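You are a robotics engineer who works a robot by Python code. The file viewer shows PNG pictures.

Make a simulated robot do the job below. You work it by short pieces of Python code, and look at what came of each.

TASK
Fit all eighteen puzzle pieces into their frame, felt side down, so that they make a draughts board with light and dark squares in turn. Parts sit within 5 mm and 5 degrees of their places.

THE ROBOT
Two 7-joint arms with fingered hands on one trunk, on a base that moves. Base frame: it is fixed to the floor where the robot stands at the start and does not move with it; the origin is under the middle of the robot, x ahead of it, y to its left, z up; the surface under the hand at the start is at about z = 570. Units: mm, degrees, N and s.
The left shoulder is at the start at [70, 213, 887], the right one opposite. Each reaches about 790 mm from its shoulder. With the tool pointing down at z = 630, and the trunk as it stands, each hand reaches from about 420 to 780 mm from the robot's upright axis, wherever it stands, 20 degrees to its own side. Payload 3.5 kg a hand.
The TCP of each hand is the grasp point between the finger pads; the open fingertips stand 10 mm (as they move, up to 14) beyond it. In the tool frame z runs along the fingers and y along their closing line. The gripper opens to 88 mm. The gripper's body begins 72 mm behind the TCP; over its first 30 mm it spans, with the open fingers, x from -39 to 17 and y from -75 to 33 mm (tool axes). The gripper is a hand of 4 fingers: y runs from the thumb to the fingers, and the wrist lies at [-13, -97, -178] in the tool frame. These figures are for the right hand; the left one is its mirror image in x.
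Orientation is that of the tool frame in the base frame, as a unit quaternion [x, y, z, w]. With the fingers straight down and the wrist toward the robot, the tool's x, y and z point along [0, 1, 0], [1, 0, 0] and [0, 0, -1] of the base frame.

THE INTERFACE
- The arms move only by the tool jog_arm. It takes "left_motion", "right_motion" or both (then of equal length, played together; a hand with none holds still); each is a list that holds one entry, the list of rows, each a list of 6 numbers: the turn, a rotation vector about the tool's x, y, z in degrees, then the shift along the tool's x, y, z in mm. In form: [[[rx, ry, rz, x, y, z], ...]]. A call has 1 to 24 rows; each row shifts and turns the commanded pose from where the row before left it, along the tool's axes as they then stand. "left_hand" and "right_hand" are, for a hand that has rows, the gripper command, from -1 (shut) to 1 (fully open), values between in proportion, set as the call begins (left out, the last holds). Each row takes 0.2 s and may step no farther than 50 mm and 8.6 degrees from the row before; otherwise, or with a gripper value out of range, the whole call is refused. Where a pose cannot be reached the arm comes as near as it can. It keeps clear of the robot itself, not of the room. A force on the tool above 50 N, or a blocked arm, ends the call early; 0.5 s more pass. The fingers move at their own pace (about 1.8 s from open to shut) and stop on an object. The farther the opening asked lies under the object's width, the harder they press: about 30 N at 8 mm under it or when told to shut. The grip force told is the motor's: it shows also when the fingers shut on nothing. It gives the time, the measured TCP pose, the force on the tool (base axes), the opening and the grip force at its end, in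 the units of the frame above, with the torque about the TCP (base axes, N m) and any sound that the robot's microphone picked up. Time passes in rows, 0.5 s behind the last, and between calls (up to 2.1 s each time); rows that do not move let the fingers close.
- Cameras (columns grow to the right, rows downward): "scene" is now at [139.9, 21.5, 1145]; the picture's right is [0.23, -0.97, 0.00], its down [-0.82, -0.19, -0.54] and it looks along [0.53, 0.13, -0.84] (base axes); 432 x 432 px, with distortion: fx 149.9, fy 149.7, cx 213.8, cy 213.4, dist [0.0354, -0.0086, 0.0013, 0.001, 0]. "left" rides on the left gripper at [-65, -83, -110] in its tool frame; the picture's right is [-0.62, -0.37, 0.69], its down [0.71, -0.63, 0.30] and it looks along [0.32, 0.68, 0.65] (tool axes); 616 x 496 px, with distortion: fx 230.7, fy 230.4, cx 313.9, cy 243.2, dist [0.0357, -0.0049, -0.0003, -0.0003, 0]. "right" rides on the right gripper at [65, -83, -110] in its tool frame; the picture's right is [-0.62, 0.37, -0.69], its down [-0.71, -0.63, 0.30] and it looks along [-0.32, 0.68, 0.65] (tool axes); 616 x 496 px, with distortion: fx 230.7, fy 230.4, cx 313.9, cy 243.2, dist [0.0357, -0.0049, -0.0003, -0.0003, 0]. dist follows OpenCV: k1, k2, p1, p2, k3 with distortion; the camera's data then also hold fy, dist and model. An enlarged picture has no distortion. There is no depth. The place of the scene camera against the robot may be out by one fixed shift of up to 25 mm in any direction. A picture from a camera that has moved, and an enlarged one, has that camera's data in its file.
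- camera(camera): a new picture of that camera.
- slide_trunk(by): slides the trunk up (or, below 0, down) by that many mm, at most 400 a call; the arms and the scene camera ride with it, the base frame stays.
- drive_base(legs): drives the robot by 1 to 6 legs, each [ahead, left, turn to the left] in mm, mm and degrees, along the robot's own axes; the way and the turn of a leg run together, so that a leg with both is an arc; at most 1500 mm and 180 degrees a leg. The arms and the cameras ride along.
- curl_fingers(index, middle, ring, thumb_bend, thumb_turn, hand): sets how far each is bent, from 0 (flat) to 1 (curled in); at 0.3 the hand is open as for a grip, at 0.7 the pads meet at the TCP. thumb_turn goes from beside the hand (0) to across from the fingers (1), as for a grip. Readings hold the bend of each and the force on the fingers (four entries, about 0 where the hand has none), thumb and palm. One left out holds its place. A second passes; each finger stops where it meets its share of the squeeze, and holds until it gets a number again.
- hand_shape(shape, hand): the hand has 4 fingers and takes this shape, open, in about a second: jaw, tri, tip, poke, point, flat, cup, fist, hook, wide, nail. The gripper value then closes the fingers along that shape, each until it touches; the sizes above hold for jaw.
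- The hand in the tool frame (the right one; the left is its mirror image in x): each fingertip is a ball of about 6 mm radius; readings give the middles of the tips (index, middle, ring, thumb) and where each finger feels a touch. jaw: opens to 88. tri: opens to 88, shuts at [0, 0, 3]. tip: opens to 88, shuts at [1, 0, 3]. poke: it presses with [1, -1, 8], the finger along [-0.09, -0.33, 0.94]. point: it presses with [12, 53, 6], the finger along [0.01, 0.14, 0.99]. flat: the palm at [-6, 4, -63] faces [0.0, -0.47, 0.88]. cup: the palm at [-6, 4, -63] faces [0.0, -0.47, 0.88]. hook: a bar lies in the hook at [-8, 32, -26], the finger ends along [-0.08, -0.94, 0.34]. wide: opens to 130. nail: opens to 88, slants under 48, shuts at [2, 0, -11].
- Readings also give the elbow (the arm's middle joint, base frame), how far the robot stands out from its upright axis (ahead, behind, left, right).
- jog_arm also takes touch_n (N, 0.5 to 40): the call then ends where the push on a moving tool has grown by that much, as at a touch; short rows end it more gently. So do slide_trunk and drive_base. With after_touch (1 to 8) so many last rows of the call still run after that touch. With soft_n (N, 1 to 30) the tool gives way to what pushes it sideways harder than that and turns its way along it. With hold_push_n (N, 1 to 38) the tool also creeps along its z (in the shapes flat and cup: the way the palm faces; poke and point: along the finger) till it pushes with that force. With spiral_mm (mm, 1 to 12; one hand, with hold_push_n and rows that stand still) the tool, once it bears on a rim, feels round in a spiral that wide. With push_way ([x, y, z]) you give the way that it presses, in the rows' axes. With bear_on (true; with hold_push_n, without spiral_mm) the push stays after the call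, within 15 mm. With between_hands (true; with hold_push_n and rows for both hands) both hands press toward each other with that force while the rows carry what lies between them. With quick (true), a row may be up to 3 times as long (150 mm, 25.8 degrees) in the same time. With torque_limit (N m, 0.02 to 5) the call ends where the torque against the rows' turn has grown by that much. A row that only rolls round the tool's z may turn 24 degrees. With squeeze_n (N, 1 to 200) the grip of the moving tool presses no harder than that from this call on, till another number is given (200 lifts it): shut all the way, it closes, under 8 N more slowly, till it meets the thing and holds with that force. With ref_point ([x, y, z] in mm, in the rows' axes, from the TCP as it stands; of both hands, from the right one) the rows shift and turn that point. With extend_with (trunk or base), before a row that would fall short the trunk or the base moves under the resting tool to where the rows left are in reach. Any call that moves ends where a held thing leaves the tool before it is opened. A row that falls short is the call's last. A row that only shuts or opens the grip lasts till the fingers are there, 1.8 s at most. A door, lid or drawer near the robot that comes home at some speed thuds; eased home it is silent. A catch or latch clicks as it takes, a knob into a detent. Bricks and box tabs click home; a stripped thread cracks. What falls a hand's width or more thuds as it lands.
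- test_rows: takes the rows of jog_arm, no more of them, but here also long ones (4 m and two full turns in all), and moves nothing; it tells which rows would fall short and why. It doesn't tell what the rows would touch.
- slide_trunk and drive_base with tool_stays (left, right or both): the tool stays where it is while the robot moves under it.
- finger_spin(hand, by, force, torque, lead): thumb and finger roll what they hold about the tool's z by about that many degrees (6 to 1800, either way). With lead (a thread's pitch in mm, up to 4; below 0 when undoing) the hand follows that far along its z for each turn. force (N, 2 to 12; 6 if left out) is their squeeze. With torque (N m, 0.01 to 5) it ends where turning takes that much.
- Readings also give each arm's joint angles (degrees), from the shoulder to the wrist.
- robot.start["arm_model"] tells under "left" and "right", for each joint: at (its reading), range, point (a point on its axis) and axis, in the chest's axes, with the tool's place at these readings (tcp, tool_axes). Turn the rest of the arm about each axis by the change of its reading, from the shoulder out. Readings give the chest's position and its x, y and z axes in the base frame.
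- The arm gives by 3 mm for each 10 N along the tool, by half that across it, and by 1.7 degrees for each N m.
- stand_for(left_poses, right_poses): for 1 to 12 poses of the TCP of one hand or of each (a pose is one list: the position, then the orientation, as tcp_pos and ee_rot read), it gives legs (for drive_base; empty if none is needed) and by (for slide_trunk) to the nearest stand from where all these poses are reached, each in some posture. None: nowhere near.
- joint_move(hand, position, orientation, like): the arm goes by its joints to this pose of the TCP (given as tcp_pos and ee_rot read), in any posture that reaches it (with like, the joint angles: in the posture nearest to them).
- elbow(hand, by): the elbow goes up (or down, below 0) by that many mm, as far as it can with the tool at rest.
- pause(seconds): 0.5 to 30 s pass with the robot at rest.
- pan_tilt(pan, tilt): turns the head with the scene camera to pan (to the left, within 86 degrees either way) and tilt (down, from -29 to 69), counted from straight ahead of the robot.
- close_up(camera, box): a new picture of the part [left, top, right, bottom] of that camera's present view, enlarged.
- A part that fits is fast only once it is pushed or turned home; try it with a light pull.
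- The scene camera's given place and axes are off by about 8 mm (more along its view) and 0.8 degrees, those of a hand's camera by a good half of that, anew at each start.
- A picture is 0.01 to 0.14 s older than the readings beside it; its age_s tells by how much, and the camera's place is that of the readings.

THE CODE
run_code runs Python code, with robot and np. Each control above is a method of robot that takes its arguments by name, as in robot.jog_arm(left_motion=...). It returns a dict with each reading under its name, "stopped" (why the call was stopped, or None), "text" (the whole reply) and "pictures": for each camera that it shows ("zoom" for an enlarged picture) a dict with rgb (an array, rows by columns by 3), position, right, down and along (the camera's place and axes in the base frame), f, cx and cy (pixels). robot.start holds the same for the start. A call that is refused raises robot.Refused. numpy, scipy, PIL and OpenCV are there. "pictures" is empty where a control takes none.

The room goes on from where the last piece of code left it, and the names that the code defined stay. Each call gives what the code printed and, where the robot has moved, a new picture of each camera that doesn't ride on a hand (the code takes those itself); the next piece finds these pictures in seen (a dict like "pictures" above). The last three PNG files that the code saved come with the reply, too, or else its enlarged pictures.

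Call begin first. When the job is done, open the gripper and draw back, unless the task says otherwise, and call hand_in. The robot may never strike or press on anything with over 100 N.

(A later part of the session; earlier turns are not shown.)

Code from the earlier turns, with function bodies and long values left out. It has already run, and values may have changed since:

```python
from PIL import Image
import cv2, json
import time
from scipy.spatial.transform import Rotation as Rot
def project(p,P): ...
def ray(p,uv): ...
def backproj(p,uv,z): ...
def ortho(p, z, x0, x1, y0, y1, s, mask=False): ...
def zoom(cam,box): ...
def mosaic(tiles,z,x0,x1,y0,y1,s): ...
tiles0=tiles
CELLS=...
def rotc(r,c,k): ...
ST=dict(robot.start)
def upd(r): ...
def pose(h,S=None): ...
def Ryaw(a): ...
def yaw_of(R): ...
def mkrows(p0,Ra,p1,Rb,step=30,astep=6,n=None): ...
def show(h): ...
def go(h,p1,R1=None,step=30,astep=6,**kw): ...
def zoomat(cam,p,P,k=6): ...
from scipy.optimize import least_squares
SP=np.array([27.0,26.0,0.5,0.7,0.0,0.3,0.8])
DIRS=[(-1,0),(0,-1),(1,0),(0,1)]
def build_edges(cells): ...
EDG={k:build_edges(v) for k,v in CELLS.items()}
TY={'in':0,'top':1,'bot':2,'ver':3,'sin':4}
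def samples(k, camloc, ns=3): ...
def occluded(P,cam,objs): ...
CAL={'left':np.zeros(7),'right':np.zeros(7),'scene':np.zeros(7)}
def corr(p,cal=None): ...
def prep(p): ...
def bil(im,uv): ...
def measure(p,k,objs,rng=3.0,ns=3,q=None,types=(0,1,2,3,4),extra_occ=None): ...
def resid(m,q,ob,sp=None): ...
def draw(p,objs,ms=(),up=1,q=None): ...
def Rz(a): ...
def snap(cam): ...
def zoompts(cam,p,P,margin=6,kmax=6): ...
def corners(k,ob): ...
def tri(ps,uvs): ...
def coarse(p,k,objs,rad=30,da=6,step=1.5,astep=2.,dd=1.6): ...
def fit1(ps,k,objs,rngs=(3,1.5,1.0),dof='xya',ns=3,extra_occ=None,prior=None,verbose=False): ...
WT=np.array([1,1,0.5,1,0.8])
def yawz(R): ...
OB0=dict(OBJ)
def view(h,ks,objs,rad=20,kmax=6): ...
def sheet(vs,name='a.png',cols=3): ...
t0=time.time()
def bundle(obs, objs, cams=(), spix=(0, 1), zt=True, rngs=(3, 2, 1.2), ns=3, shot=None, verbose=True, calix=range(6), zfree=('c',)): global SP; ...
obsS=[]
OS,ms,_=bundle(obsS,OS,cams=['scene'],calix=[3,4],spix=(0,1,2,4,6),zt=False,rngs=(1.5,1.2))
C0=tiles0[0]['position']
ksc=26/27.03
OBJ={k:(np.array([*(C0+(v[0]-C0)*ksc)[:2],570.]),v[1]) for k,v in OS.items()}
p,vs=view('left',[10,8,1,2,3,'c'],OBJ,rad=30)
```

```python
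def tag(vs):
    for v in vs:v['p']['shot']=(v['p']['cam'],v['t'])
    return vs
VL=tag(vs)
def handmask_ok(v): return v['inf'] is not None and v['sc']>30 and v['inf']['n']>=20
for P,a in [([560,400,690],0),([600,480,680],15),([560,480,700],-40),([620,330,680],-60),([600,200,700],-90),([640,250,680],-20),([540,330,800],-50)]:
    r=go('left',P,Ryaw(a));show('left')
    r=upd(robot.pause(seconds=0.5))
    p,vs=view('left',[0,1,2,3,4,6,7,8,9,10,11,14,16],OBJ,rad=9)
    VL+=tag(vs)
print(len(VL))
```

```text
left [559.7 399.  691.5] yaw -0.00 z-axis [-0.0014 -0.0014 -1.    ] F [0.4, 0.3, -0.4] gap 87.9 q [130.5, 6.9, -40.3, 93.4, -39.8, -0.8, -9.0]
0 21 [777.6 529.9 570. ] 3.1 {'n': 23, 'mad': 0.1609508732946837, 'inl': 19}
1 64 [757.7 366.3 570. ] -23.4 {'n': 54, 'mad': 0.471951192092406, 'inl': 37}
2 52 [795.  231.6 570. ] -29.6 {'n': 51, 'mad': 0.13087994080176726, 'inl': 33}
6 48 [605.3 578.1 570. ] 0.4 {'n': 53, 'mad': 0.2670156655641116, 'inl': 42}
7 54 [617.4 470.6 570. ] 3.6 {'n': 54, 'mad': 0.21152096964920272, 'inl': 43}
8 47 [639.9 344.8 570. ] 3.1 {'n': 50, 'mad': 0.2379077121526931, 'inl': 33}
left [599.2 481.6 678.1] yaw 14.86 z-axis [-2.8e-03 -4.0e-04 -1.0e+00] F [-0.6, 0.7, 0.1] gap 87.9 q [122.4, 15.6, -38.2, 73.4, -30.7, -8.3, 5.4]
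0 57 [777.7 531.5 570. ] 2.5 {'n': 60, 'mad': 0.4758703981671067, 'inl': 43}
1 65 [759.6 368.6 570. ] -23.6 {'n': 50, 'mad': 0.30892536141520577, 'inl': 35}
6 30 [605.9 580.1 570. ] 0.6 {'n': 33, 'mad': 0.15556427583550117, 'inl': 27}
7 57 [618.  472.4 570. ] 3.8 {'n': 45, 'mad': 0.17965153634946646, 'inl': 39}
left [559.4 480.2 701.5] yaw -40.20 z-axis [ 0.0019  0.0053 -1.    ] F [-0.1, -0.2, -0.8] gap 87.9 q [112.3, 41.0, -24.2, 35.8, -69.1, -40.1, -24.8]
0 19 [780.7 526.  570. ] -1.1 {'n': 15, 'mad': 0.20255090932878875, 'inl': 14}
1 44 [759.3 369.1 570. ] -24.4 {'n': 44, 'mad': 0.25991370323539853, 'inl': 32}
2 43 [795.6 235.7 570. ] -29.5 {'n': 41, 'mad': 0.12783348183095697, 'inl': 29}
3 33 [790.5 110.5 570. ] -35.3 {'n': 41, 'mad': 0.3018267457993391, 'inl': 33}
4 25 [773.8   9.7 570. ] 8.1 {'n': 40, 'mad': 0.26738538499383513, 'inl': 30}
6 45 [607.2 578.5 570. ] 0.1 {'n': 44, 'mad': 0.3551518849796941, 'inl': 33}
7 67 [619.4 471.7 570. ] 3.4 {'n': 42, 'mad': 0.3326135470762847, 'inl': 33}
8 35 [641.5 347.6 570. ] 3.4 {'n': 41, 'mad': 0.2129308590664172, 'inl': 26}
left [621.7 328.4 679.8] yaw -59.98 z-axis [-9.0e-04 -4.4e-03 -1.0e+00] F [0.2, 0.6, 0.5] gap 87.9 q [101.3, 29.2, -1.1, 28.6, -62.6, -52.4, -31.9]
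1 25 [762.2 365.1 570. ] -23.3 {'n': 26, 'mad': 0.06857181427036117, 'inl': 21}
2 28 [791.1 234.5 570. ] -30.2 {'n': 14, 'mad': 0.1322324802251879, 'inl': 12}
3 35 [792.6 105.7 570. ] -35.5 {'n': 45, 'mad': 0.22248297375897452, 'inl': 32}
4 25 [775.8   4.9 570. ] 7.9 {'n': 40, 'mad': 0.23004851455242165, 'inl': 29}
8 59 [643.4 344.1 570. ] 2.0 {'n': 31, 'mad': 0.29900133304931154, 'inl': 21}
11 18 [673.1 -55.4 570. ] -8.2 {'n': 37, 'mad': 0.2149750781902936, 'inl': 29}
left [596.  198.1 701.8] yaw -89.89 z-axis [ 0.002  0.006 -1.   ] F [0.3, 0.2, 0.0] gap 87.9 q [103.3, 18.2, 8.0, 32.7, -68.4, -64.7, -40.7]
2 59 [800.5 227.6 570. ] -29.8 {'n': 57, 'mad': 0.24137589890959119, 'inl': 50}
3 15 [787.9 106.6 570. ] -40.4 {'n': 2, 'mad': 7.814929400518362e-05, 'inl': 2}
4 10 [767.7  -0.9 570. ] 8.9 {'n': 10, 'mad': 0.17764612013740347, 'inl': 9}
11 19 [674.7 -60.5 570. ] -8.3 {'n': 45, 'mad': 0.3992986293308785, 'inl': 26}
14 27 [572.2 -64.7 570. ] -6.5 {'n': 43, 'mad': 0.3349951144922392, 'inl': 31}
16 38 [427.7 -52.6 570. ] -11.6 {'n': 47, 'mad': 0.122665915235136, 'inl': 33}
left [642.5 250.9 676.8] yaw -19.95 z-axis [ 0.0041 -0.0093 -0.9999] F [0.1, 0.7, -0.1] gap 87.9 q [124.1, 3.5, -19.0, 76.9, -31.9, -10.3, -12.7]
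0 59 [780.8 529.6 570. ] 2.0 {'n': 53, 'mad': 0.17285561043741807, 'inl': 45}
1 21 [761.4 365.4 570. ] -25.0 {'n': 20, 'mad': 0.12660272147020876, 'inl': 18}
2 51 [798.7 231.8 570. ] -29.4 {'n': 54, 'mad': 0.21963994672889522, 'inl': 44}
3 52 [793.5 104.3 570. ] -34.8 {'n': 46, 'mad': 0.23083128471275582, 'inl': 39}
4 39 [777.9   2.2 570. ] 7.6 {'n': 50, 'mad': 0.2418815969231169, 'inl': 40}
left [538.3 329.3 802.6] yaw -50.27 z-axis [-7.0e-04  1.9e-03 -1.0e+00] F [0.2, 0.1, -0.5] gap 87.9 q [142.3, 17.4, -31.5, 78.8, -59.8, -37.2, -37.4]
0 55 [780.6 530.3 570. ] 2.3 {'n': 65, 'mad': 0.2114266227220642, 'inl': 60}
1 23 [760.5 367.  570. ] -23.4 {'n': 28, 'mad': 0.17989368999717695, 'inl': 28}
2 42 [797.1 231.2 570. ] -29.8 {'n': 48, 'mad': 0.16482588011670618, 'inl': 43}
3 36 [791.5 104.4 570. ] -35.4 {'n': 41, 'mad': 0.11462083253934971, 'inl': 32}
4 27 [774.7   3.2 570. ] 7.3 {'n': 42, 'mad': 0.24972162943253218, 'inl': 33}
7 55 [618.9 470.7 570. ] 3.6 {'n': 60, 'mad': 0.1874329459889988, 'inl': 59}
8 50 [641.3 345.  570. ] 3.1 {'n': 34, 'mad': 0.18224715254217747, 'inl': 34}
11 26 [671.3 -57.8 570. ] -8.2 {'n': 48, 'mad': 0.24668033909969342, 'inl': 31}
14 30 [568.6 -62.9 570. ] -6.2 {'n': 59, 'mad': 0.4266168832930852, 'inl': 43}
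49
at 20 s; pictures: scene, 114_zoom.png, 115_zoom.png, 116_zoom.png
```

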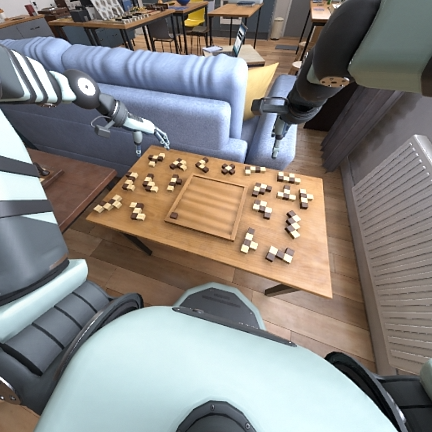

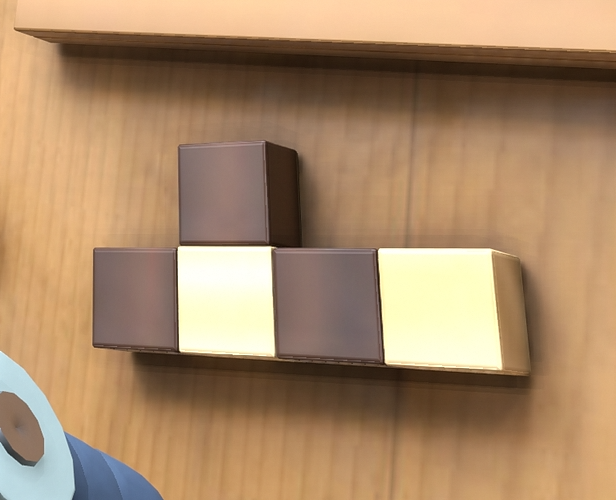

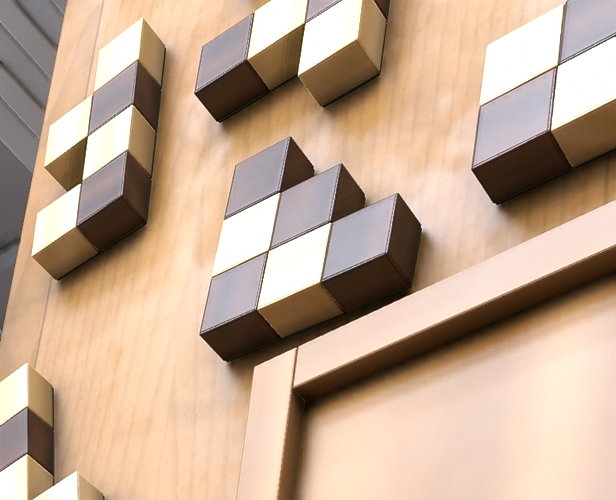

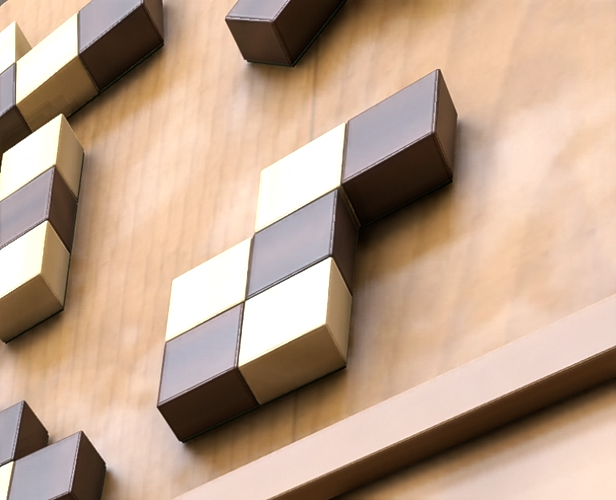

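```python
VLg=[v for v in VL if v['k']!='c' and v['inf'] and v['inf']['n']>=28]
O1=dict(OBJ)
for k in set(v['k'] for v in VLg):
    O1[k]=(np.median([v['ob'][0] for v in VLg if v['k']==k],0),OBJ[k][1])
obsL=[(v['p'],v['k']) for v in VLg]
t0=time.time()
O1,ms,SHOT=bundle(obsL,O1,cams=['left'],spix=(0,1),rngs=(5,4,3,2),shot=(0.3,0.08))
O1,ms,SHOT=bundle(obsL,O1,cams=['left'],spix=(0,1,2,4),rngs=(2,1.2,1.0),shot=(0.3,0.08),calix=range(7))
print(time.time()-t0)
for s_,v in SHOT.items():print(s_,v.round(2))
for y in range(5):
    for d in (0,1):
        e=np.concatenate([m['e'][(m['Y']==y)&(m['D']==d)]/WT[y] for m in ms])
        if len(e):print(y,d,len(e),np.median(e).round(3),(1.48*np.median(abs(e-np.median(e)))).round(3))
sheet([dict(p=p_,k=k,ob=O1[k],ms=ms) for p_,k in obsL[::7]][:6])
```

```text
rng 5 n 2175 mad 0.108 SP [25.99 17.7   0.5   0.7   0.2   0.3   0.5 ] z 566.94 {'left': array([ 3.53, -0.66, -1.97,  0.2 , -0.29, -0.11,  0.  ])}
rng 4 n 2195 mad 0.105 SP [25.99 17.69  0.5   0.7   0.2   0.3   0.5 ] z 566.69 {'left': array([ 3.58, -0.78, -1.8 ,  0.18, -0.27, -0.09,  0.  ])}
rng 3 n 2167 mad 0.099 SP [25.99 17.66  0.5   0.7   0.2   0.3   0.5 ] z 566.99 {'left': array([ 3.5 , -0.78, -1.98,  0.2 , -0.27, -0.08,  0.  ])}
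rng 2 n 2132 mad 0.095 SP [25.99 17.64  0.5   0.7   0.2   0.3   0.5 ] z 567.16 {'left': array([ 3.43, -0.79, -2.11,  0.2 , -0.27, -0.08,  0.  ])}
sd sp [0.032 0.051] zt [3.99] {'left': array([2.75, 1.23, 2.6 , 0.06, 0.04, 0.06])}
rng 2 n 2072 mad 0.095 SP [25.98 17.61  0.5   0.7   0.2   0.3   0.5 ] z 567.20 {'left': array([ 3.42, -0.82, -2.1 ,  0.2 , -0.27, -0.08,  0.  ])}
rng 1.2 n 2081 mad 0.089 SP [25.98 17.62  0.5   0.7   0.2   0.3   0.5 ] z 567.16 {'left': array([ 3.48, -0.78, -2.19,  0.2 , -0.27, -0.08,  0.04])}
rng 1.0 n 2054 mad 0.090 SP [25.98 17.62  0.49  0.7   0.2   0.3   0.5 ] z 567.18 {'left': array([ 3.49, -0.76, -2.25,  0.21, -0.27, -0.08,  0.05])}
sd sp [0.035 0.062 0.016 0.014] zt [4.] {'left': array([2.75, 1.23, 2.61, 0.06, 0.04, 0.06, 0.07])}
8.094183921813965
('left', 2.3) [ 0.04 -0.15  0.15 -0.04 -0.02 -0.03]
('left', 4.2) [ 0.34  0.73 -0.41  0.04 -0.04  0.09]
('left', 6.0) [-0.43 -0.18 -0.08  0.03  0.03 -0.02]
('left', 8.9) [-0.3   0.04  0.72  0.05 -0.03 -0.06]
('left', 11.7) [-0.12  0.09 -0.03 -0.   -0.04  0.02]
('left', 14.0) [-0.23  0.14  0.05 -0.01  0.07 -0.  ]
('left', 17.9) [-0.09 -0.75 -0.2   0.02  0.1  -0.05]
('left', 20.1) [ 0.78  0.09 -0.21 -0.05  0.    0.04]
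0 0 546 0.018 0.068
1 0 291 0.002 0.052
1 1 346 -0.007 0.062
2 0 178 0.323 0.217
2 1 247 -0.19 0.37
3 0 84 -0.028 0.055
3 1 182 0.029 0.068
4 0 180 -0.117 0.118
at 20 s; pictures: a.png
```

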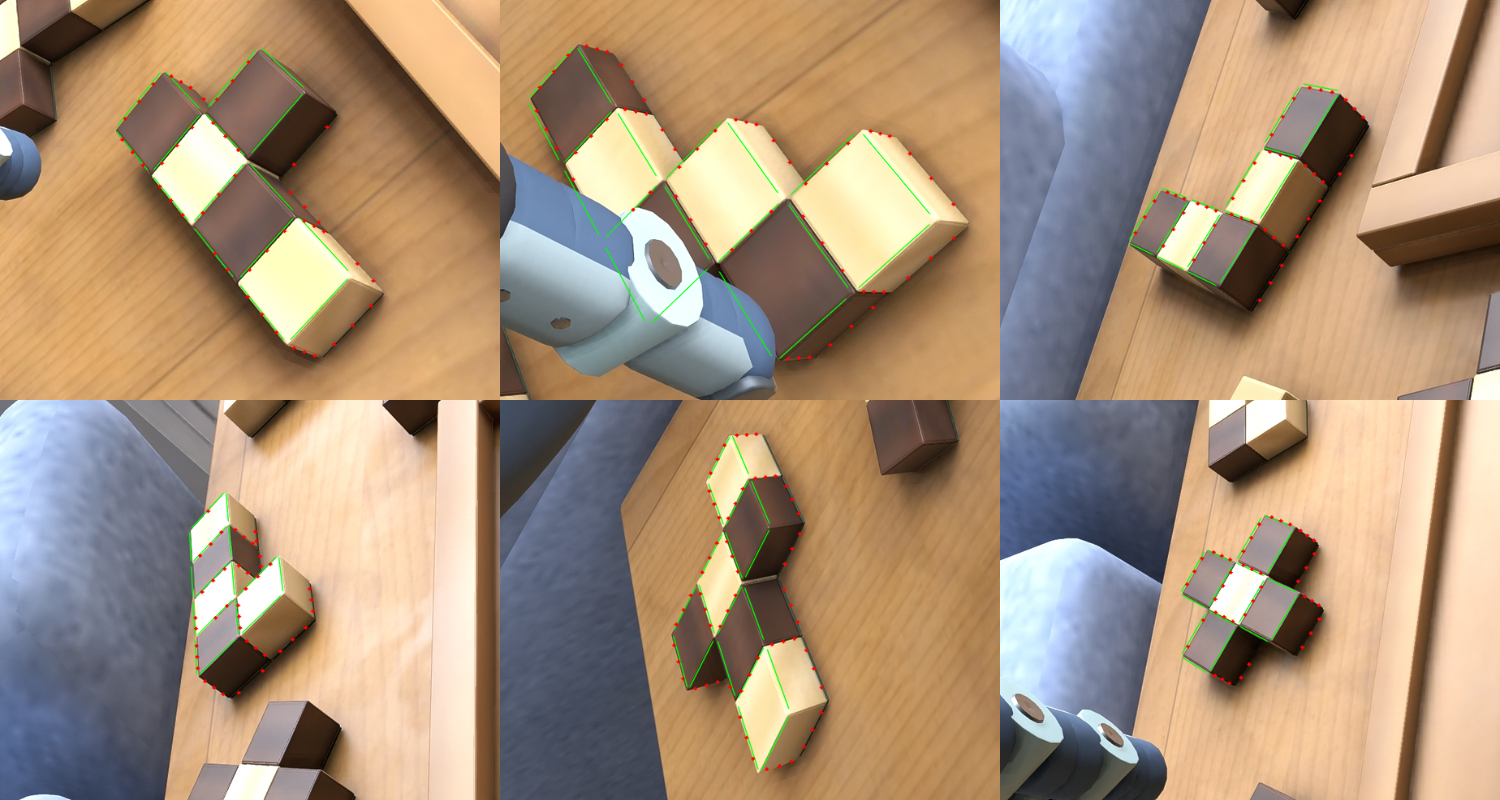

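```python
for k in OBJ:
    OBJ[k]=O1[k]
def Rt(a,tx=0,ty=0): return Ryaw(a)*Rot.from_rotvec(np.radians([tx,ty,0]))
for P,R_ in [([580,330,720],Rt(-30,20,0)),([560,330,720],Rt(-30,-20,0)),([580,360,720],Rt(-20,0,22)),([600,300,720],Rt(-20,0,-22))]:
    r=go('left',P,R_);show('left')
    r=upd(robot.pause(seconds=0.5))
    p,vs=view('left',[0,1,2,3,6,7,8,9,10],OBJ,rad=4)
    VL+=tag(vs)
go('left',[450,380,820],Ryaw(0))
VR=[]
for P,R_ in [([540,-80,720],Rt(0)),([600,-170,700],Rt(10)),([520,-220,700],Rt(50)),([580,-60,700],Rt(80)),([560,-120,720],Rt(30,20,0)),([560,-120,720],Rt(30,-20,0)),([560,-120,720],Rt(20,0,22)),([560,-120,720],Rt(20,0,-22)),([480,-120,700],Rt(0))]:
    r=go('right',P,R_);show('right')
    r=upd(robot.pause(seconds=0.5))
    p,vs=view('right',[2,3,4,5,8,11,12,13,14,15,16,17],OBJ,rad=14)
    VR+=tag(vs)
sheet(VR[::8][:6])
```

```text
nl': 55}
3 36 [792.4 100.  567.2] -35.5 {'n': 42, 'mad': 0.1931249284084888, 'inl': 34}
8 48 [640.6 341.6 567.2] 3.1 {'n': 49, 'mad': 0.17749745351913288, 'inl': 41}
left [578.3 360.5 718.9] yaw -20.49 z-axis [ 0.1303  0.3462 -0.9291] F [0.2, 0.1, 0.5] gap 87.9 q [136.5, -1.8, -32.3, 100.3, -28.5, 4.6, -32.7]
0 42 [780.8 529.3 567.2] 2.1 {'n': 54, 'mad': 0.11702618482181966, 'inl': 54}
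1 63 [761.4 364.8 567.2] -23.6 {'n': 59, 'mad': 0.0966948932283917, 'inl': 59}
2 51 [798.9 228.  567.2] -29.7 {'n': 61, 'mad': 0.0788052491015826, 'inl': 61}
7 63 [617.8 469.9 567.2] 3.4 {'n': 70, 'mad': 0.060949581523303625, 'inl': 69}
8 65 [640.9 343.1 567.2] 2.9 {'n': 37, 'mad': 0.07453459006689493, 'inl': 37}
left [601.9 300.7 720.1] yaw -19.60 z-axis [-0.1269 -0.3515 -0.9275] F [-0.4, 0.3, 0.3] gap 87.9 q [126.5, 25.0, -14.4, 69.6, -45.3, -30.4, -9.3]
0 49 [782.7 529.2 567.2] 2.3 {'n': 50, 'mad': 0.12029887273451165, 'inl': 50}
1 12 [763.4 363.6 567.2] -23.5 {'n': 16, 'mad': 0.1305571318106313, 'inl': 16}
2 39 [801.1 226.7 567.2] -29.6 {'n': 45, 'mad': 0.13799828080285872, 'inl': 45}
3 44 [796.4  96.7 567.2] -35.1 {'n': 44, 'mad': 0.0723166242204559, 'inl': 44}
8 22 [642.  341.5 567.2] 3.1 {'n': 22, 'mad': 0.0734828063923743, 'inl': 22}
right [539.3 -78.8 720.8] yaw 0.00 z-axis [ 0.0057  0.     -1.    ] F [1.1, -0.1, 0.5] gap 87.7 q [136.5, 9.2, 41.0, 107.1, 41.9, 3.9, 2.2]
3 42 [802.6 104.2 567.2] -34.9 {'n': 36, 'mad': 0.582178366247555, 'inl': 18}
4 37 [787.5  -3.  567.2] 7.2 {'n': 42, 'mad': 0.15574537046169828, 'inl': 32}
5 10 [ 779.  -172.4  567.2] -1.3 {'n': 22, 'mad': 0.17873312357298693, 'inl': 20}
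11 41 [679.  -66.6 567.2] -8.9 {'n': 43, 'mad': 0.3004317694332679, 'inl': 34}
12 19 [ 693.6 -174.2  567.2] -4.5 {'n': 36, 'mad': 0.25771883962469483, 'inl': 31}
13 3 [ 664.6 -267.7  567.2] 4.1 {'n': 2, 'mad': 1.2337695439186922e-05, 'inl': 2}
14 54 [572.4 -71.8 567.2] -6.2 {'n': 41, 'mad': 0.363371722566313, 'inl': 23}
right [ 600.2 -172.6  701. ] yaw 9.98 z-axis [-0.0046  0.0039 -1.    ] F [-0.2, -0.1, 0.5] gap 87.7 q [130.9, 22.5, 30.9, 95.2, 26.7, -1.7, -27.6]
3 48 [799.  107.6 567.2] -34.5 {'n': 38, 'mad': 0.438466533725379, 'inl': 22}
4 44 [ 7.838e+02 -2.000e-01  5.672e+02] 7.4 {'n': 42, 'mad': 0.1773647475187669, 'inl': 33}
5 37 [ 775.4 -169.3  567.2] -1.1 {'n': 52, 'mad': 0.2115674207212676, 'inl': 46}
11 60 [675.8 -63.  567.2] -8.6 {'n': 48, 'mad': 0.4338927258562863, 'inl': 40}
12 44 [ 690.3 -172.3  567.2] -5.1 {'n': 47, 'mad': 0.18409791093531183, 'inl': 38}
13 12 [ 678.3 -262.1  567.2] 6.4 {'n': 11, 'mad': 0.08673536473493926, 'inl': 11}
14 56 [569.3 -68.5 567.2] -6.2 {'n': 29, 'mad': 0.4297207443989023, 'inl': 17}
right [ 519.2 -221.2  698.1] yaw 50.38 z-axis [ 4.4e-03  5.0e-04 -1.0e+00] F [0.4, -0.2, 0.2] gap 87.7 q [139.8, 39.8, 18.0, 104.8, 7.8, -20.1, -72.6]
2 31 [804.7 244.1 567.2] -30.1 {'n': 31, 'mad': 0.12401327079454007, 'inl': 28}
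3 30 [799.5 110.4 567.2] -34.5 {'n': 26, 'mad': 0.17480088661531273, 'inl': 20}
4 21 [783.9   3.1 567.2] 7.4 {'n': 30, 'mad': 0.09330193546715147, 'inl': 24}
5 5 [ 775.4 -166.9  567.2] -0.6 {'n': 11, 'mad': 0.09758923899154878, 'inl': 11}
11 50 [676.2 -61.4 567.2] -8.6 {'n': 45, 'mad': 0.3461836897598161, 'inl': 31}
12 41 [ 690.8 -170.7  567.2] -5.0 {'n': 50, 'mad': 0.1899094225678809, 'inl': 37}
13 13 [ 685.9 -275.3  567.2] -11.4 {'n': 8, 'mad': 0.06923037020950353, 'inl': 7}
14 54 [569.6 -67.1 567.2] -6.2 {'n': 48, 'mad': 0.4514619096100778, 'inl': 35}
15 50 [ 541.  -213.9  567.2] -50.2 {'n': 35, 'mad': 0.2306946602376328, 'inl': 25}
right [580.4 -58.5 698.6] yaw 79.67 z-axis [-0.0063 -0.0034 -1.    ] F [-0.3, -0.2, -0.5] gap 87.7 q [119.5, 14.2, 32.0, 72.9, -2.1, -43.0, -75.4]
2 6 [793.3 241.5 567.2] -29.9 {'n': 7, 'mad': 0.038260637564175484, 'inl': 5}
3 15 [796.  103.7 567.2] -34.5 {'n': 12, 'mad': 0.09479316143157998, 'inl': 10}
4 30 [781.8  -2.9 567.2] 7.5 {'n': 31, 'mad': 0.14908139261737682, 'inl': 27}
8 33 [640.7 355.6 567.2] 3.0 {'n': 32, 'mad': 0.12137105407449339, 'inl': 27}
11 25 [674.6 -64.2 567.2] -7.6 {'n': 26, 'mad': 0.21301515743739818, 'inl': 23}
14 64 [568.9 -70.9 567.2] -6.3 {'n': 25, 'mad': 0.4051474760056113, 'inl': 15}
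right [ 559.5 -119.2  720.3] yaw 30.10 z-axis [-0.296  -0.166  -0.9407] F [0.3, 0.3, -0.5] gap 87.7 q [131.2, 10.5, 31.8, 83.4, 29.1, -33.0, -39.8]
3 45 [798.8 104.  567.2] -34.8 {'n': 36, 'mad': 0.3925971340427473, 'inl': 26}
4 41 [783.   -2.6 567.2] 7.0 {'n': 36, 'mad': 0.1303719087153056, 'inl': 30}
5 4 [ 774.  -156.2  567.2] -4.8 {'n': 1, 'mad': 1.2976647375746222e-06, 'inl': 1}
11 40 [675.6 -64.9 567.2] -8.8 {'n': 37, 'mad': 0.3183369571079414, 'inl': 29}
12 14 [ 689.8 -172.5  567.2] -4.8 {'n': 23, 'mad': 0.17286175994630737, 'inl': 23}
13 29 [ 678.6 -268.3  567.2] 1.2 {'n': 35, 'mad': 0.08789845767459906, 'inl': 35}
14 58 [569.8 -70.1 567.2] -6.5 {'n': 39, 'mad': 0.40810972784854677, 'inl': 29}
15 51 [ 540.6 -215.1  567.2] -50.8 {'n': 35, 'mad': 0.24180639072038324, 'inl': 31}
right [ 561.5 -122.1  721.3] yaw 30.18 z-axis [ 0.2938  0.1627 -0.9419] F [-0.6, -0.4, -0.3] gap 87.3 q [132.9, 35.4, 29.7, 115.0, 4.2, 18.6, -52.2]
2 32 [805.1 239.1 567.2] -29.6 {'n': 49, 'mad': 0.39396226944909374, 'inl': 28}
3 33 [799.3 104.3 567.2] -34.8 {'n': 32, 'mad': 0.29547329365110186, 'inl': 25}
4 37 [784.5  -2.2 567.2] 5.5 {'n': 35, 'mad': 0.3029756121285952, 'inl': 25}
5 10 [ 775.5 -176.7  567.2] -0.6 {'n': 10, 'mad': 0.10803207486182534, 'inl': 10}
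11 54 [677.  -65.2 567.2] -8.7 {'n': 45, 'mad': 0.33099618464055813, 'inl': 38}
12 21 [ 691.3 -174.1  567.2] -4.9 {'n': 29, 'mad': 0.14001708889722073, 'inl': 28}
14 58 [571.  -70.6 567.2] -6.8 {'n': 40, 'mad': 0.35164831478762687, 'inl': 31}
right [ 559.8 -119.8  718.9] yaw 20.18 z-axis [-0.1244  0.357  -0.9258] F [0.3, -0.4, -0.1] gap 87.3 q [129.3, 34.5, 34.9, 99.8, 12.4, -11.8, -30.3]
2 40 [807.4 241.2 567.2] -30.1 {'n': 35, 'mad': 0.41944409511566405, 'inl': 22}
3 37 [801.5 106.6 567.2] -34.4 {'n': 30, 'mad': 0.48759759045495576, 'inl': 17}
4 30 [ 7.860e+02 -3.000e-01  5.672e+02] 7.5 {'n': 26, 'mad': 0.17821320504244867, 'inl': 25}
5 4 [ 762.3 -179.1  567.2] -4.4 None
8 41 [644.2 358.8 567.2] 2.4 {'n': 29, 'mad': 0.1872618253560399, 'inl': 22}
11 55 [677.2 -65.3 567.2] -8.6 {'n': 41, 'mad': 0.5598758579534477, 'inl': 28}
12 18 [ 691.  -174.7  567.2] -4.7 {'n': 20, 'mad': 0.14864540686925598, 'inl': 19}
13 36 [ 681.1 -271.1  567.2] 1.2 {'n': 44, 'mad': 0.2464857081262455, 'inl': 38}
14 66 [570.2 -70.7 567.2] -6.2 {'n': 30, 'mad': 0.2380059591461372, 'inl': 19}
right [ 561.5 -119.8  722.7] yaw 19.95 z-axis [ 0.1243 -0.3531 -0.9273] F [0.5, 0.0, -0.2] gap 87.3 q [138.8, 3.7, 32.7, 105.8, 37.6, 6.1, -23.7]
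3 43 [801.  105.3 567.2] -34.8 {'n': 35, 'mad': 0.22910042108309417, 'inl': 27}
4 38 [786.3  -1.6 567.2] 6.6 {'n': 45, 'mad': 0.30957536907928446, 'inl': 33}
5 32 [ 777.5 -170.3  567.2] -1.1 {'n': 52, 'mad': 0.20974062628538645, 'inl': 44}
11 45 [678.2 -65.3 567.2] -9.6 {'n': 42, 'mad': 0.3035408305648131, 'inl': 33}
12 39 [ 692.5 -173.5  567.2] -5.0 {'n': 46, 'mad': 0.21334690979616255, 'inl': 39}
13 11 [ 681.7 -250.4  567.2] -2.5 {'n': 12, 'mad': 0.5201706290723577, 'inl': 6}
14 68 [571.5 -70.5 567.2] -6.7 {'n': 40, 'mad': 0.36769409021211413, 'inl': 29}
right [ 478.4 -120.8  699.3] yaw -0.16 z-axis [ 0.0042 -0.0014 -1.    ] F [0.0, -0.7, 0.2] gap 87.3 q [140.9, 14.9, 36.7, 125.0, 40.5, 13.9, 7.3]
3 43 [803.  105.6 567.2] -34.2 {'n': 33, 'mad': 0.37881086339925985, 'inl': 21}
4 37 [787.8  -1.9 567.2] 6.6 {'n': 37, 'mad': 0.2666797265193536, 'inl': 31}
5 18 [ 778.3 -169.8  567.2] -0.3 {'n': 27, 'mad': 0.09130642809255654, 'inl': 23}
11 49 [679.2 -65.4 567.2] -9.5 {'n': 44, 'mad': 0.287491482799125, 'inl': 33}
12 26 [ 693.3 -174.   567.2] -5.4 {'n': 32, 'mad': 0.15087705005793156, 'inl': 30}
13 8 [ 682.5 -267.9  567.2] 2.4 {'n': 16, 'mad': 0.06759987929031526, 'inl': 15}
14 56 [572.6 -70.5 567.2] -6.5 {'n': 48, 'mad': 0.4098183683956608, 'inl': 35}
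15 19 [ 543.  -214.2  567.2] -49.7 {'n': 22, 'mad': 0.2103595501297138, 'inl': 18}
at 54 s; pictures: scene, a.png
```

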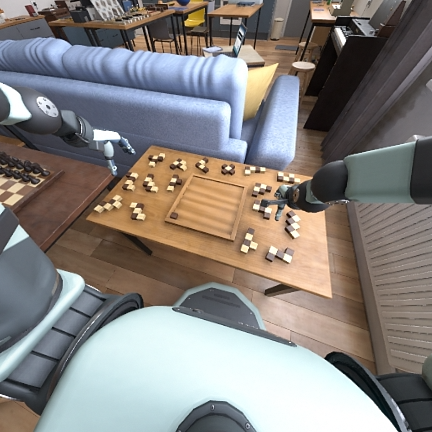

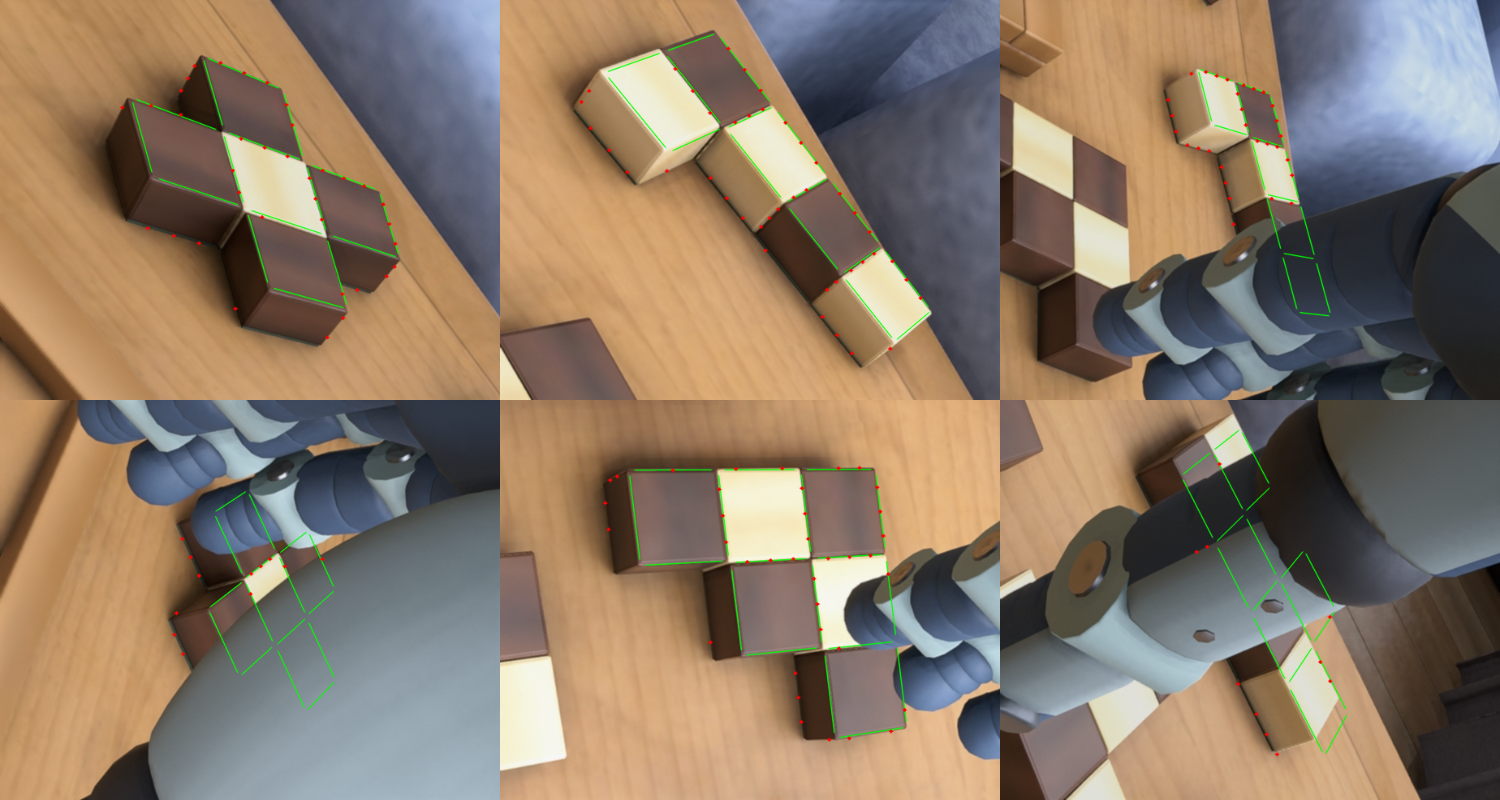

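```python
SP[:]=[26,17.65,.5,.7,.2,.3,.5]
VLg=[v for v in VL if v['k']!='c' and v['inf'] and v['inf']['n']>=28]
VRg=[v for v in VR if v['inf'] and v['inf']['n']>=26 and v['sc']>25]
O2=dict(OBJ)
for k in set(v['k'] for v in VRg):
    O2[k]=(np.median([v['ob'][0] for v in VRg if v['k']==k],0),OBJ[k][1])
obsR=[(v['p'],v['k']) for v in VRg];obsL=[(v['p'],v['k']) for v in VLg]
O2,ms,SHOT=bundle(obsR,O2,cams=['right'],spix=(),rngs=(5,4,3,2,1.2),shot=(0.4,0.08))
for s_,v in SHOT.items():print(s_,v.round(2))
O1,ms,SHOT=bundle(obsL,OBJ,cams=['left'],spix=(),rngs=(3,2,1.2),shot=(0.4,0.08))
for s_,v in SHOT.items():print(s_,v.round(2))
for k in [2,3,4,8,11,14]:print(k,O1[k][0].round(1),O2[k][0].round(1),round(yawz(O1[k][1]),2),round(yawz(O2[k][1]),2))
```

```text
rng 5 n 2367 mad 0.111 SP [26.   17.65  0.5   0.7   0.2   0.3   0.5 ] z 569.83 {'right': array([-0.79,  0.45,  1.5 , -0.48,  0.27,  0.  ,  0.  ])}
rng 4 n 2397 mad 0.095 SP [26.   17.65  0.5   0.7   0.2   0.3   0.5 ] z 569.77 {'right': array([-0.85,  0.52,  1.79, -0.48,  0.3 , -0.  ,  0.  ])}
rng 3 n 2386 mad 0.091 SP [26.   17.65  0.5   0.7   0.2   0.3   0.5 ] z 569.76 {'right': array([-0.84,  0.57,  1.86, -0.48,  0.3 , -0.01,  0.  ])}
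rng 2 n 2353 mad 0.089 SP [26.   17.65  0.5   0.7   0.2   0.3   0.5 ] z 569.76 {'right': array([-0.87,  0.6 ,  1.89, -0.48,  0.31, -0.02,  0.  ])}
rng 1.2 n 2285 mad 0.086 SP [26.   17.65  0.5   0.7   0.2   0.3   0.5 ] z 569.76 {'right': array([-0.91,  0.61,  1.87, -0.48,  0.32, -0.01,  0.  ])}
sd sp [] zt [0.58] {'right': array([0.47, 0.4 , 0.47, 0.07, 0.04, 0.07])}
('right', 33.8) [-0.55  0.06 -0.15  0.05 -0.01 -0.01]
('right', 36.1) [ 0.33 -1.17  0.41  0.01 -0.08 -0.  ]
('right', 38.4) [ 0.44 -0.18 -0.46  0.01  0.   -0.07]
('right', 41.2) [-0.11 -0.32 -0.1  -0.04  0.03 -0.02]
('right', 43.9) [-0.    0.14  0.55 -0.02 -0.02  0.06]
('right', 47.0) [-0.62  0.58  0.62 -0.06 -0.03  0.06]
('right', 49.2) [ 1.06  0.93 -0.6   0.02  0.01 -0.05]
('right', 51.8) [-0.46 -0.05 -0.69 -0.05  0.1  -0.05]
('right', 53.8) [-0.08  0.    0.42  0.   -0.05  0.01]
rng 3 n 3070 mad 0.099 SP [26.   17.65  0.5   0.7   0.2   0.3   0.5 ] z 569.47 {'left': array([ 1.48, -1.95, -3.57,  0.13, -0.29, -0.14,  0.05])}
rng 2 n 3064 mad 0.097 SP [26.   17.65  0.5   0.7   0.2   0.3   0.5 ] z 569.50 {'left': array([ 1.51, -1.91, -3.61,  0.13, -0.29, -0.14,  0.05])}
rng 1.2 n 2982 mad 0.091 SP [26.   17.65  0.5   0.7   0.2   0.3   0.5 ] z 569.57 {'left': array([ 1.48, -1.91, -3.68,  0.13, -0.29, -0.14,  0.05])}
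sd sp [] zt [0.6] {'left': array([0.46, 0.32, 0.45, 0.06, 0.04, 0.05])}
('left', 2.3) [ 0.14 -0.6   0.15 -0.05 -0.03 -0.05]
('left', 4.2) [ 0.39  0.56 -0.41  0.   -0.04  0.06]
('left', 6.0) [-0.48 -0.41 -0.18  0.02  0.01 -0.05]
('left', 8.9) [-0.37  0.09  0.74  0.05 -0.03 -0.07]
('left', 11.7) [ 0.12  0.17 -0.02 -0.   -0.05  0.01]
('left', 14.0) [ 0.07  0.06  0.04 -0.01  0.04  0.02]
('left', 17.9) [ 0.18 -1.07 -0.42  0.02  0.07 -0.05]
('left', 20.1) [ 1.02  0.12 -0.21 -0.07  0.    0.02]
('left', 22.2) [-0.68  0.53 -0.41  0.01  0.04  0.05]
('left', 24.5) [-0.66  0.52  1.81  0.   -0.05 -0.03]
('left', 26.7) [ 0.61 -0.22 -0.69  0.08 -0.09  0.09]
('left', 29.1) [-0.34  0.25 -0.41 -0.03  0.1  -0.05]
2 [800.  228.2 569.6] [800.5 226.5 569.8] -29.49 -29.8
3 [795.4  98.7 569.6] [795.4  97.2 569.8] -35.03 -35.21
4 [780.2  -5.4 569.6] [780.1  -6.6 569.8] 7.26 7.12
8 [641.6 342.7 569.6] [642.6 341.6 569.8] 3.2 2.91
11 [674.5 -67.  569.6] [674.4 -68.2 569.8] -8.48 -8.69
14 [570.1 -71.9 569.6] [569.9 -72.7 569.8] -6.39 -6.52
at 54 s; pictures: none, as the robot has not moved
```

```python
for p_,k in obsS:p_['shot']=('scene',0)
OJ={k:(O2[k] if k in(4,5,11,12,13,14,15,17) else O1[k]) for k in OBJ}
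# start for the scene camera: shift only
ks_=[0,1,2,3,4,5,7,8,11,12,14,15]
Cc=tiles0[0]['position'];pred={k:Cc+(OS[k][0]+[0,0,19.13]-Cc)*ksc for k in range(18)}
dl=np.mean([OJ[k][0]+[0,0,17.65]-pred[k] for k in ks_],0);print(dl)
CAL['scene'][:3]=np.stack([tiles0[0]['right'],tiles0[0]['down'],tiles0[0]['along']])@dl
for k in(9,10,16,17,13,6):OJ[k]=(np.array([*(pred[k]+dl)[:2],569.7]),OS[k][1])
OJ={k:(np.array([*v[0][:2],569.7]),v[1]) for k,v in OJ.items()}
OJ,ms,SHOT=bundle(obsL+obsR+obsS,OJ,cams=['left','right','scene'],spix=(),rngs=(5,4,3,2,1.2),shot=(0.5,0.06))
print(SHOT[('scene',0)])
OBJ=dict(OJ);ZT=OBJ[0][0][2]
for k in OBJ:print(k,OBJ[k][0].round(1),round(yawz(OBJ[k][1]),1))
im=mosaic([corr(t) for t in tiles0],585,370,730,-40,320,3.)
Image.fromarray(im).save('a.png')
```

```text
[  1.4394877   -7.16369369 -18.18696328]
rng 5 n 6510 mad 0.110 SP [26.   17.65  0.5   0.7   0.2   0.3   0.5 ] z 569.39 {'left': array([ 1.55, -1.94, -3.58,  0.15, -0.29, -0.12,  0.05]), 'right': array([-0.91,  0.63,  2.16, -0.37,  0.26, -0.09,  0.  ]), 'scene': array([ 0.43,  9.34, 15.32, -0.79, -0.25,  0.45,  0.  ])}
rng 4 n 6553 mad 0.104 SP [26.   17.65  0.5   0.7   0.2   0.3   0.5 ] z 569.43 {'left': array([ 1.54, -1.99, -3.58,  0.15, -0.28, -0.12,  0.05]), 'right': array([-1.  ,  0.61,  2.21, -0.37,  0.27, -0.09,  0.  ]), 'scene': array([ 0.46,  9.46, 15.45, -0.78, -0.25,  0.46,  0.  ])}
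rng 3 n 6502 mad 0.100 SP [26.   17.65  0.5   0.7   0.2   0.3   0.5 ] z 569.48 {'left': array([ 1.53, -2.04, -3.61,  0.15, -0.28, -0.12,  0.05]), 'right': array([-0.98,  0.57,  2.18, -0.37,  0.27, -0.09,  0.  ]), 'scene': array([ 0.52,  9.54, 15.5 , -0.77, -0.25,  0.45,  0.  ])}
rng 2 n 6391 mad 0.096 SP [26.   17.65  0.5   0.7   0.2   0.3   0.5 ] z 569.53 {'left': array([ 1.55, -2.05, -3.62,  0.15, -0.29, -0.12,  0.05]), 'right': array([-0.98,  0.54,  2.17, -0.37,  0.27, -0.09,  0.  ]), 'scene': array([ 0.56,  9.55, 15.55, -0.77, -0.26,  0.45,  0.  ])}
rng 1.2 n 6217 mad 0.092 SP [26.   17.65  0.5   0.7   0.2   0.3   0.5 ] z 569.55 {'left': array([ 1.57, -2.08, -3.65,  0.15, -0.29, -0.12,  0.05]), 'right': array([-1.  ,  0.5 ,  2.13, -0.38,  0.27, -0.09,  0.  ]), 'scene': array([ 0.59,  9.59, 15.59, -0.76, -0.26,  0.45,  0.  ])}
sd sp [] zt [0.5] {'left': array([0.42, 0.31, 0.41, 0.04, 0.03, 0.03]), 'right': array([0.44, 0.32, 0.43, 0.04, 0.03, 0.03]), 'scene': array([0.68, 0.64, 0.68, 0.06, 0.07, 0.07])}
[ 0.00032971 -0.00030059 -0.01143819  0.00152499  0.00478358 -0.00135032]
0 [781.6 529.3 569.6] 2.3
1 [762.3 364.5 569.6] -23.4
2 [800.  227.8 569.6] -29.5
6 [605.8 577.7 569.6] 0.4
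7 [618.3 468.9 569.6] 3.6
8 [641.6 342.4 569.6] 3.2
9 [461.6 577.9 569.6] -13.9
10 [434.6 457.6 569.6] 5.9
c [418.  267.  569.6] -4.0
3 [795.2  98.4 569.6] -35.1
4 [780.1  -5.6 569.6] 7.3
5 [ 772.4 -171.5  569.6] -0.9
11 [674.5 -67.4 569.6] -8.6
12 [ 689.2 -174.4  569.6] -5.2
13 [ 678.5 -269.4  569.6] 1.0
14 [570.  -72.2 569.6] -6.4
15 [ 541.9 -216.3  569.6] -51.3
16 [422.2 -59.2 569.6] -11.6
17 [ 387.9 -153.5  569.6] -19.0
at 54 s; pictures: a.png
```

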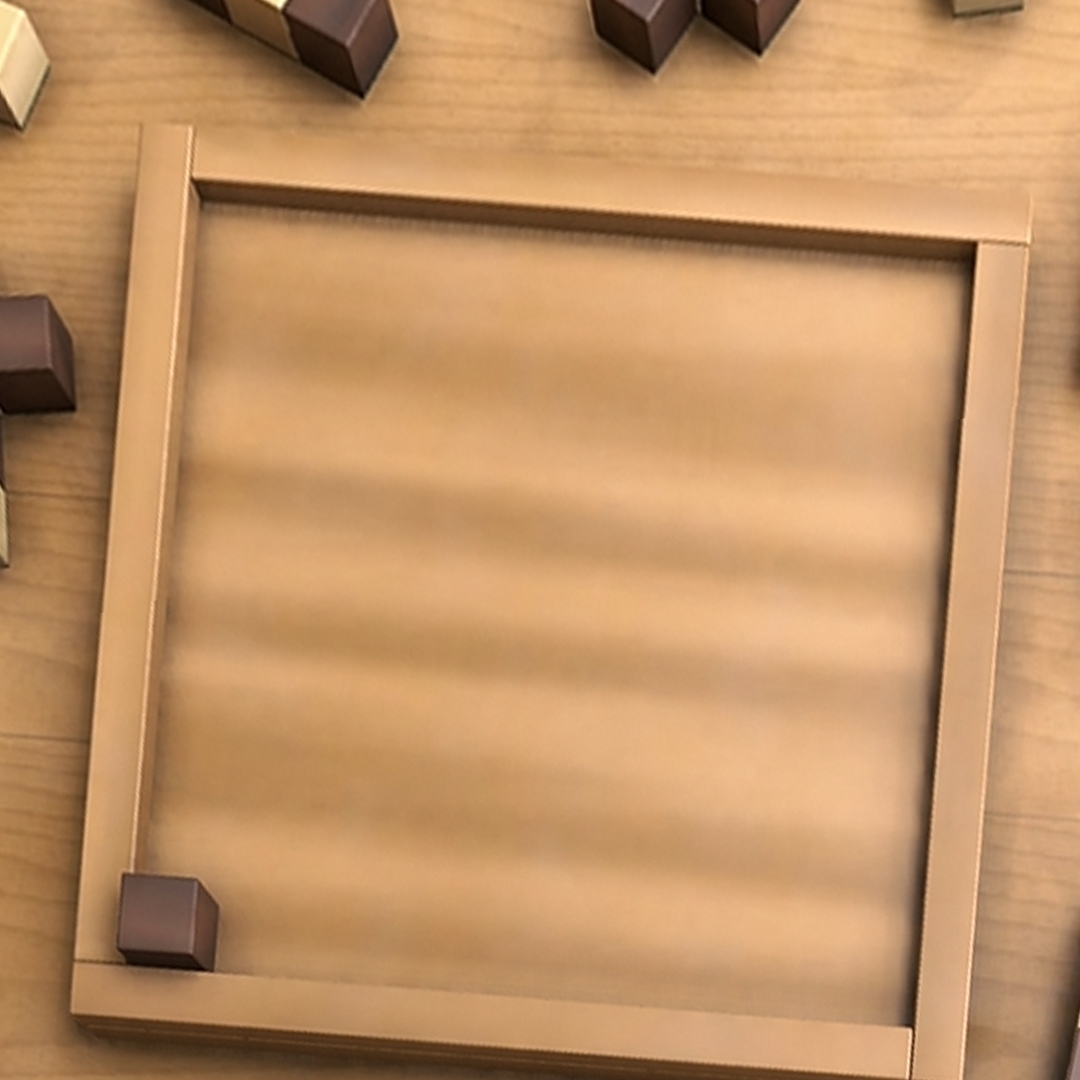

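```python
SP=np.array([26,17.65,.5,.7,.2,.3,.5, 131.,18.,15.,6.,0.8])  # + a,w,rim top,floor,rim rounding
def FRAMEBOX():
    a,w,hr=SP[7]+1.2,SP[8]-2.4,SP[9]-1.0
    lo=np.array([[a,-a-w,1],[-a-w,-a-w,1],[-a-w,a,1],[-a-w,-a-w,1]]);hi=np.array([[a+w,a+w,hr],[-a,a+w,hr],[a+w,a+w,hr],[a+w,-a,hr]])
    return lo,hi
_samples_piece=samples if '_samples_piece' not in globals() else _samples_piece
def samples(k,camloc,ns=3):
    A=[];T=[];O=[];Y=[];D=[];ez=np.array([0,0,1.]);NP=len(SP)
    if k=='frame':
        us=(np.arange(10*ns)+.5)/ns-5
        for dr,dc in DIRS:
            n=np.array([-dr,-dc,0.]);t=np.cross(ez,n)
            for u in us:
                for outer in(0,1):
                    if not outer and abs(u)>4.85:continue
                    fn=n if outer else -n
                    a=np.zeros((3,NP));a[:,0]=u*t;a[:,7]=n;a[:,8]=n*outer;a[:,9]=ez
                    v=camloc-a@SP;v/=np.linalg.norm(v);fc=v@fn
                    b=a.copy()
                    if fc<-0.02:
                        m=np.cross(v,t);m/=np.linalg.norm(m)
                        if m@(fn+ez)<0:m=-m
                        b[:,11]=-fn-ez+m;A.append(b);T.append(t);O.append(m);Y.append(5);D.append(False)
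                    elif fc>0.25:
                        b[:,11]=(-fn-ez)*0.293;A.append(b);T.append(t);O.append((fn-ez)*.707);Y.append(6);D.append(False)
                        b=a.copy();b[:,9]=0
                        if not outer:
                            b[:,10]=ez;A.append(b);T.append(t);O.append((fn-ez)*.707);Y.append(7);D.append(True)
        return np.array(A),np.array(T),np.array(O),np.array(Y),np.array(D)
    us=(np.arange(ns)+.5)/ns*0.84-0.42
    for e in EDG[k]:
        C,n,t,ty=e['C'],e['n'],e['t'],e['ty']
        a=np.zeros((3,NP))
        if ty=='in':
            a[:,0]=C+n/2;a[:,1]=ez;a[:,4]=-n;a[:,5]=-ez;tt=t;o=n;col=0
        elif ty in('top','bot'):
            a[:,0]=C+n/2;a[:,2]=-n;tt=t;col=0
            if ty=='top':a[:,1]=ez
            v=camloc-a@SP;v/=np.linalg.norm(v);facing=v@n
            if ty=='top':
                if facing>-0.03: continue
                m=np.cross(v,t);m/=np.linalg.norm(m)
                if m@(n+ez)<0:m=-m
                a[:,3]=-n-ez+m;o=m
            else:
                if facing<0.12: continue
                a[:,6]=ez*(1.0 if e['d'] is False else 0.0)*1.6;o=-ez
        elif ty=='ver':
            a[:,0]=C+n/2+t/2;a[:,2]=-n-t;a[:,1]=ez*.5;tt=ez;col=1
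            v=camloc-a@SP;v/=np.linalg.norm(v)
            if (v@n)*(v@t)>=0 or max(v@n,v@t)<0.12: continue
            m=np.cross(v,ez);m/=np.linalg.norm(m)
            if m@(n+t)<0:m=-m
            a[:,3]=-n-t+m;o=m
        else:
            a[:,0]=C+n/2+t/2;a[:,2]=-n;a[:,5]=-n;a[:,1]=ez*.5;tt=ez;col=1
            a[:,4]=t*(1 if e['d'] else -1)*1.4;o=t*(-1 if e['d'] else 1)
            v=camloc-a@SP;v/=np.linalg.norm(v)
            if v@n<0.15: continue
        for u in us:
            b=a.copy();b[:,col]+=u*tt*(0.85 if col==1 else 1)
            A.append(b);T.append(tt);O.append(o);Y.append(TY[ty]);D.append(e['d'] and ty!='sin')
    return np.array(A),np.array(T),np.array(O),np.array(Y),np.array(D)
WT=np.array([1,1,0.3,1,0.7,1,1,0.4])
measure.__defaults__=(3.0,3,None,tuple(range(8)),None)
CELLS['frame']=[(0,0,True)]
OBJ['frame']=(np.array([528.9,135.7,ZT]),Rz(-4.65))
def cellpos(r,c,fr=None):
    fr=fr or OBJ['frame'];return fr[1].apply([(4.5-r)*26,(4.5-c)*26,SP[10]])+fr[0]
OBJ['c']=(cellpos(9,0),OBJ['frame'][1]);print(OBJ['c'][0])
def frameviews(h,k=3.5):
    p=snap(h);fr=OBJ['frame'];out=[];q=corr(p)
    for a,b in [(1,1),(1,0),(1,-1),(0,-1),(-1,-1),(-1,0),(-1,1),(0,1)]:
        c=fr[1].apply([a*132,b*132,15])+fr[0];uv=project(q,c)
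        if (c-q['position'])@q['along']<50 or uv.min()<15 or uv[0]>600 or uv[1]>480:continue
        z=zoompts(h,p,[c+[dx,dy,0] for dx in(-30,30) for dy in(-30,30)]);z['shot']=(h,ST['clock']);out.append(z)
    return out
go('right',[520,-200,800],Ryaw(0))
FV=[];FVp=[]
for P,R_ in [([470,300,700],Rt(0)),([440,200,690],Rt(0)),([560,240,690],Rt(-30)),([520,130,690],Rt(-50)),([600,120,700],Rt(-20))]:
    go('left',P,R_);upd(robot.pause(seconds=0.5))
    FV+=frameviews('left')
    import io,contextlib
    with contextlib.redirect_stdout(io.StringIO()):
        p,vs=view('left',[1,2,3,4,8,10,11,14,16,17],OBJ,rad=0)
    FVp+=[v for v in tag(vs) if v['inf'] and v['inf']['inl']>30]
print(len(FV),len(FVp))
obsF=[(z,'frame') for z in FV]+[(z,'c') for z in FV]+[(v['p'],v['k']) for v in FVp]
OF,ms,SHOT=bundle(obsF,OBJ,spix=(7,8,9,10),zt=False,rngs=(3,2,1.5,1.0),shot=(0.5,0.06))
print(OF['frame'][0],yawz(OF['frame'][1]),OF['c'][0],yawz(OF['c'][1]),cellpos(9,0,OF['frame']))
for y in (5,6,7):
    e=np.concatenate([m['e'][(m['Y']==y)]/WT[y] for m in ms]);print(y,len(e),np.median(e).round(3),(1.48*np.median(abs(e-np.median(e)))).round(3))
sheet([dict(p=z,k='c',ob=OF['c'],ms=ms) for z in FV[:12]],cols=4)
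```

```text
[421.77014752 261.79993936 575.55366343]
25 19
rng 3 n 1676 mad 0.122 SP [ 26.    17.65   0.5    0.7    0.2    0.3    0.5  130.39  17.49  20.32
  10.31   0.8 ] z 569.55 {}
rng 2 n 1706 mad 0.097 SP [ 26.    17.65   0.5    0.7    0.2    0.3    0.5  130.57  17.33  20.49
  10.66   0.8 ] z 569.55 {}
rng 1.5 n 1694 mad 0.091 SP [ 26.    17.65   0.5    0.7    0.2    0.3    0.5  130.71  17.16  20.45
  10.66   0.8 ] z 569.55 {}
rng 1.0 n 1652 mad 0.081 SP [ 26.    17.65   0.5    0.7    0.2    0.3    0.5  130.76  17.1   20.43
  10.59   0.8 ] z 569.55 {}
sd sp [0.098 0.041 0.137 0.159] zt [] {}
[525.91256189 134.99056805 569.55366343] -4.508951527761444 [419.93719041 264.10200778 577.11455642] -3.4571493243549614 [418.47260652 260.82639757 580.13958301]
5 228 -0.01 0.12
6 236 0.01 0.179
7 175 0.003 0.14
at 66 s; pictures: scene, a.png
```

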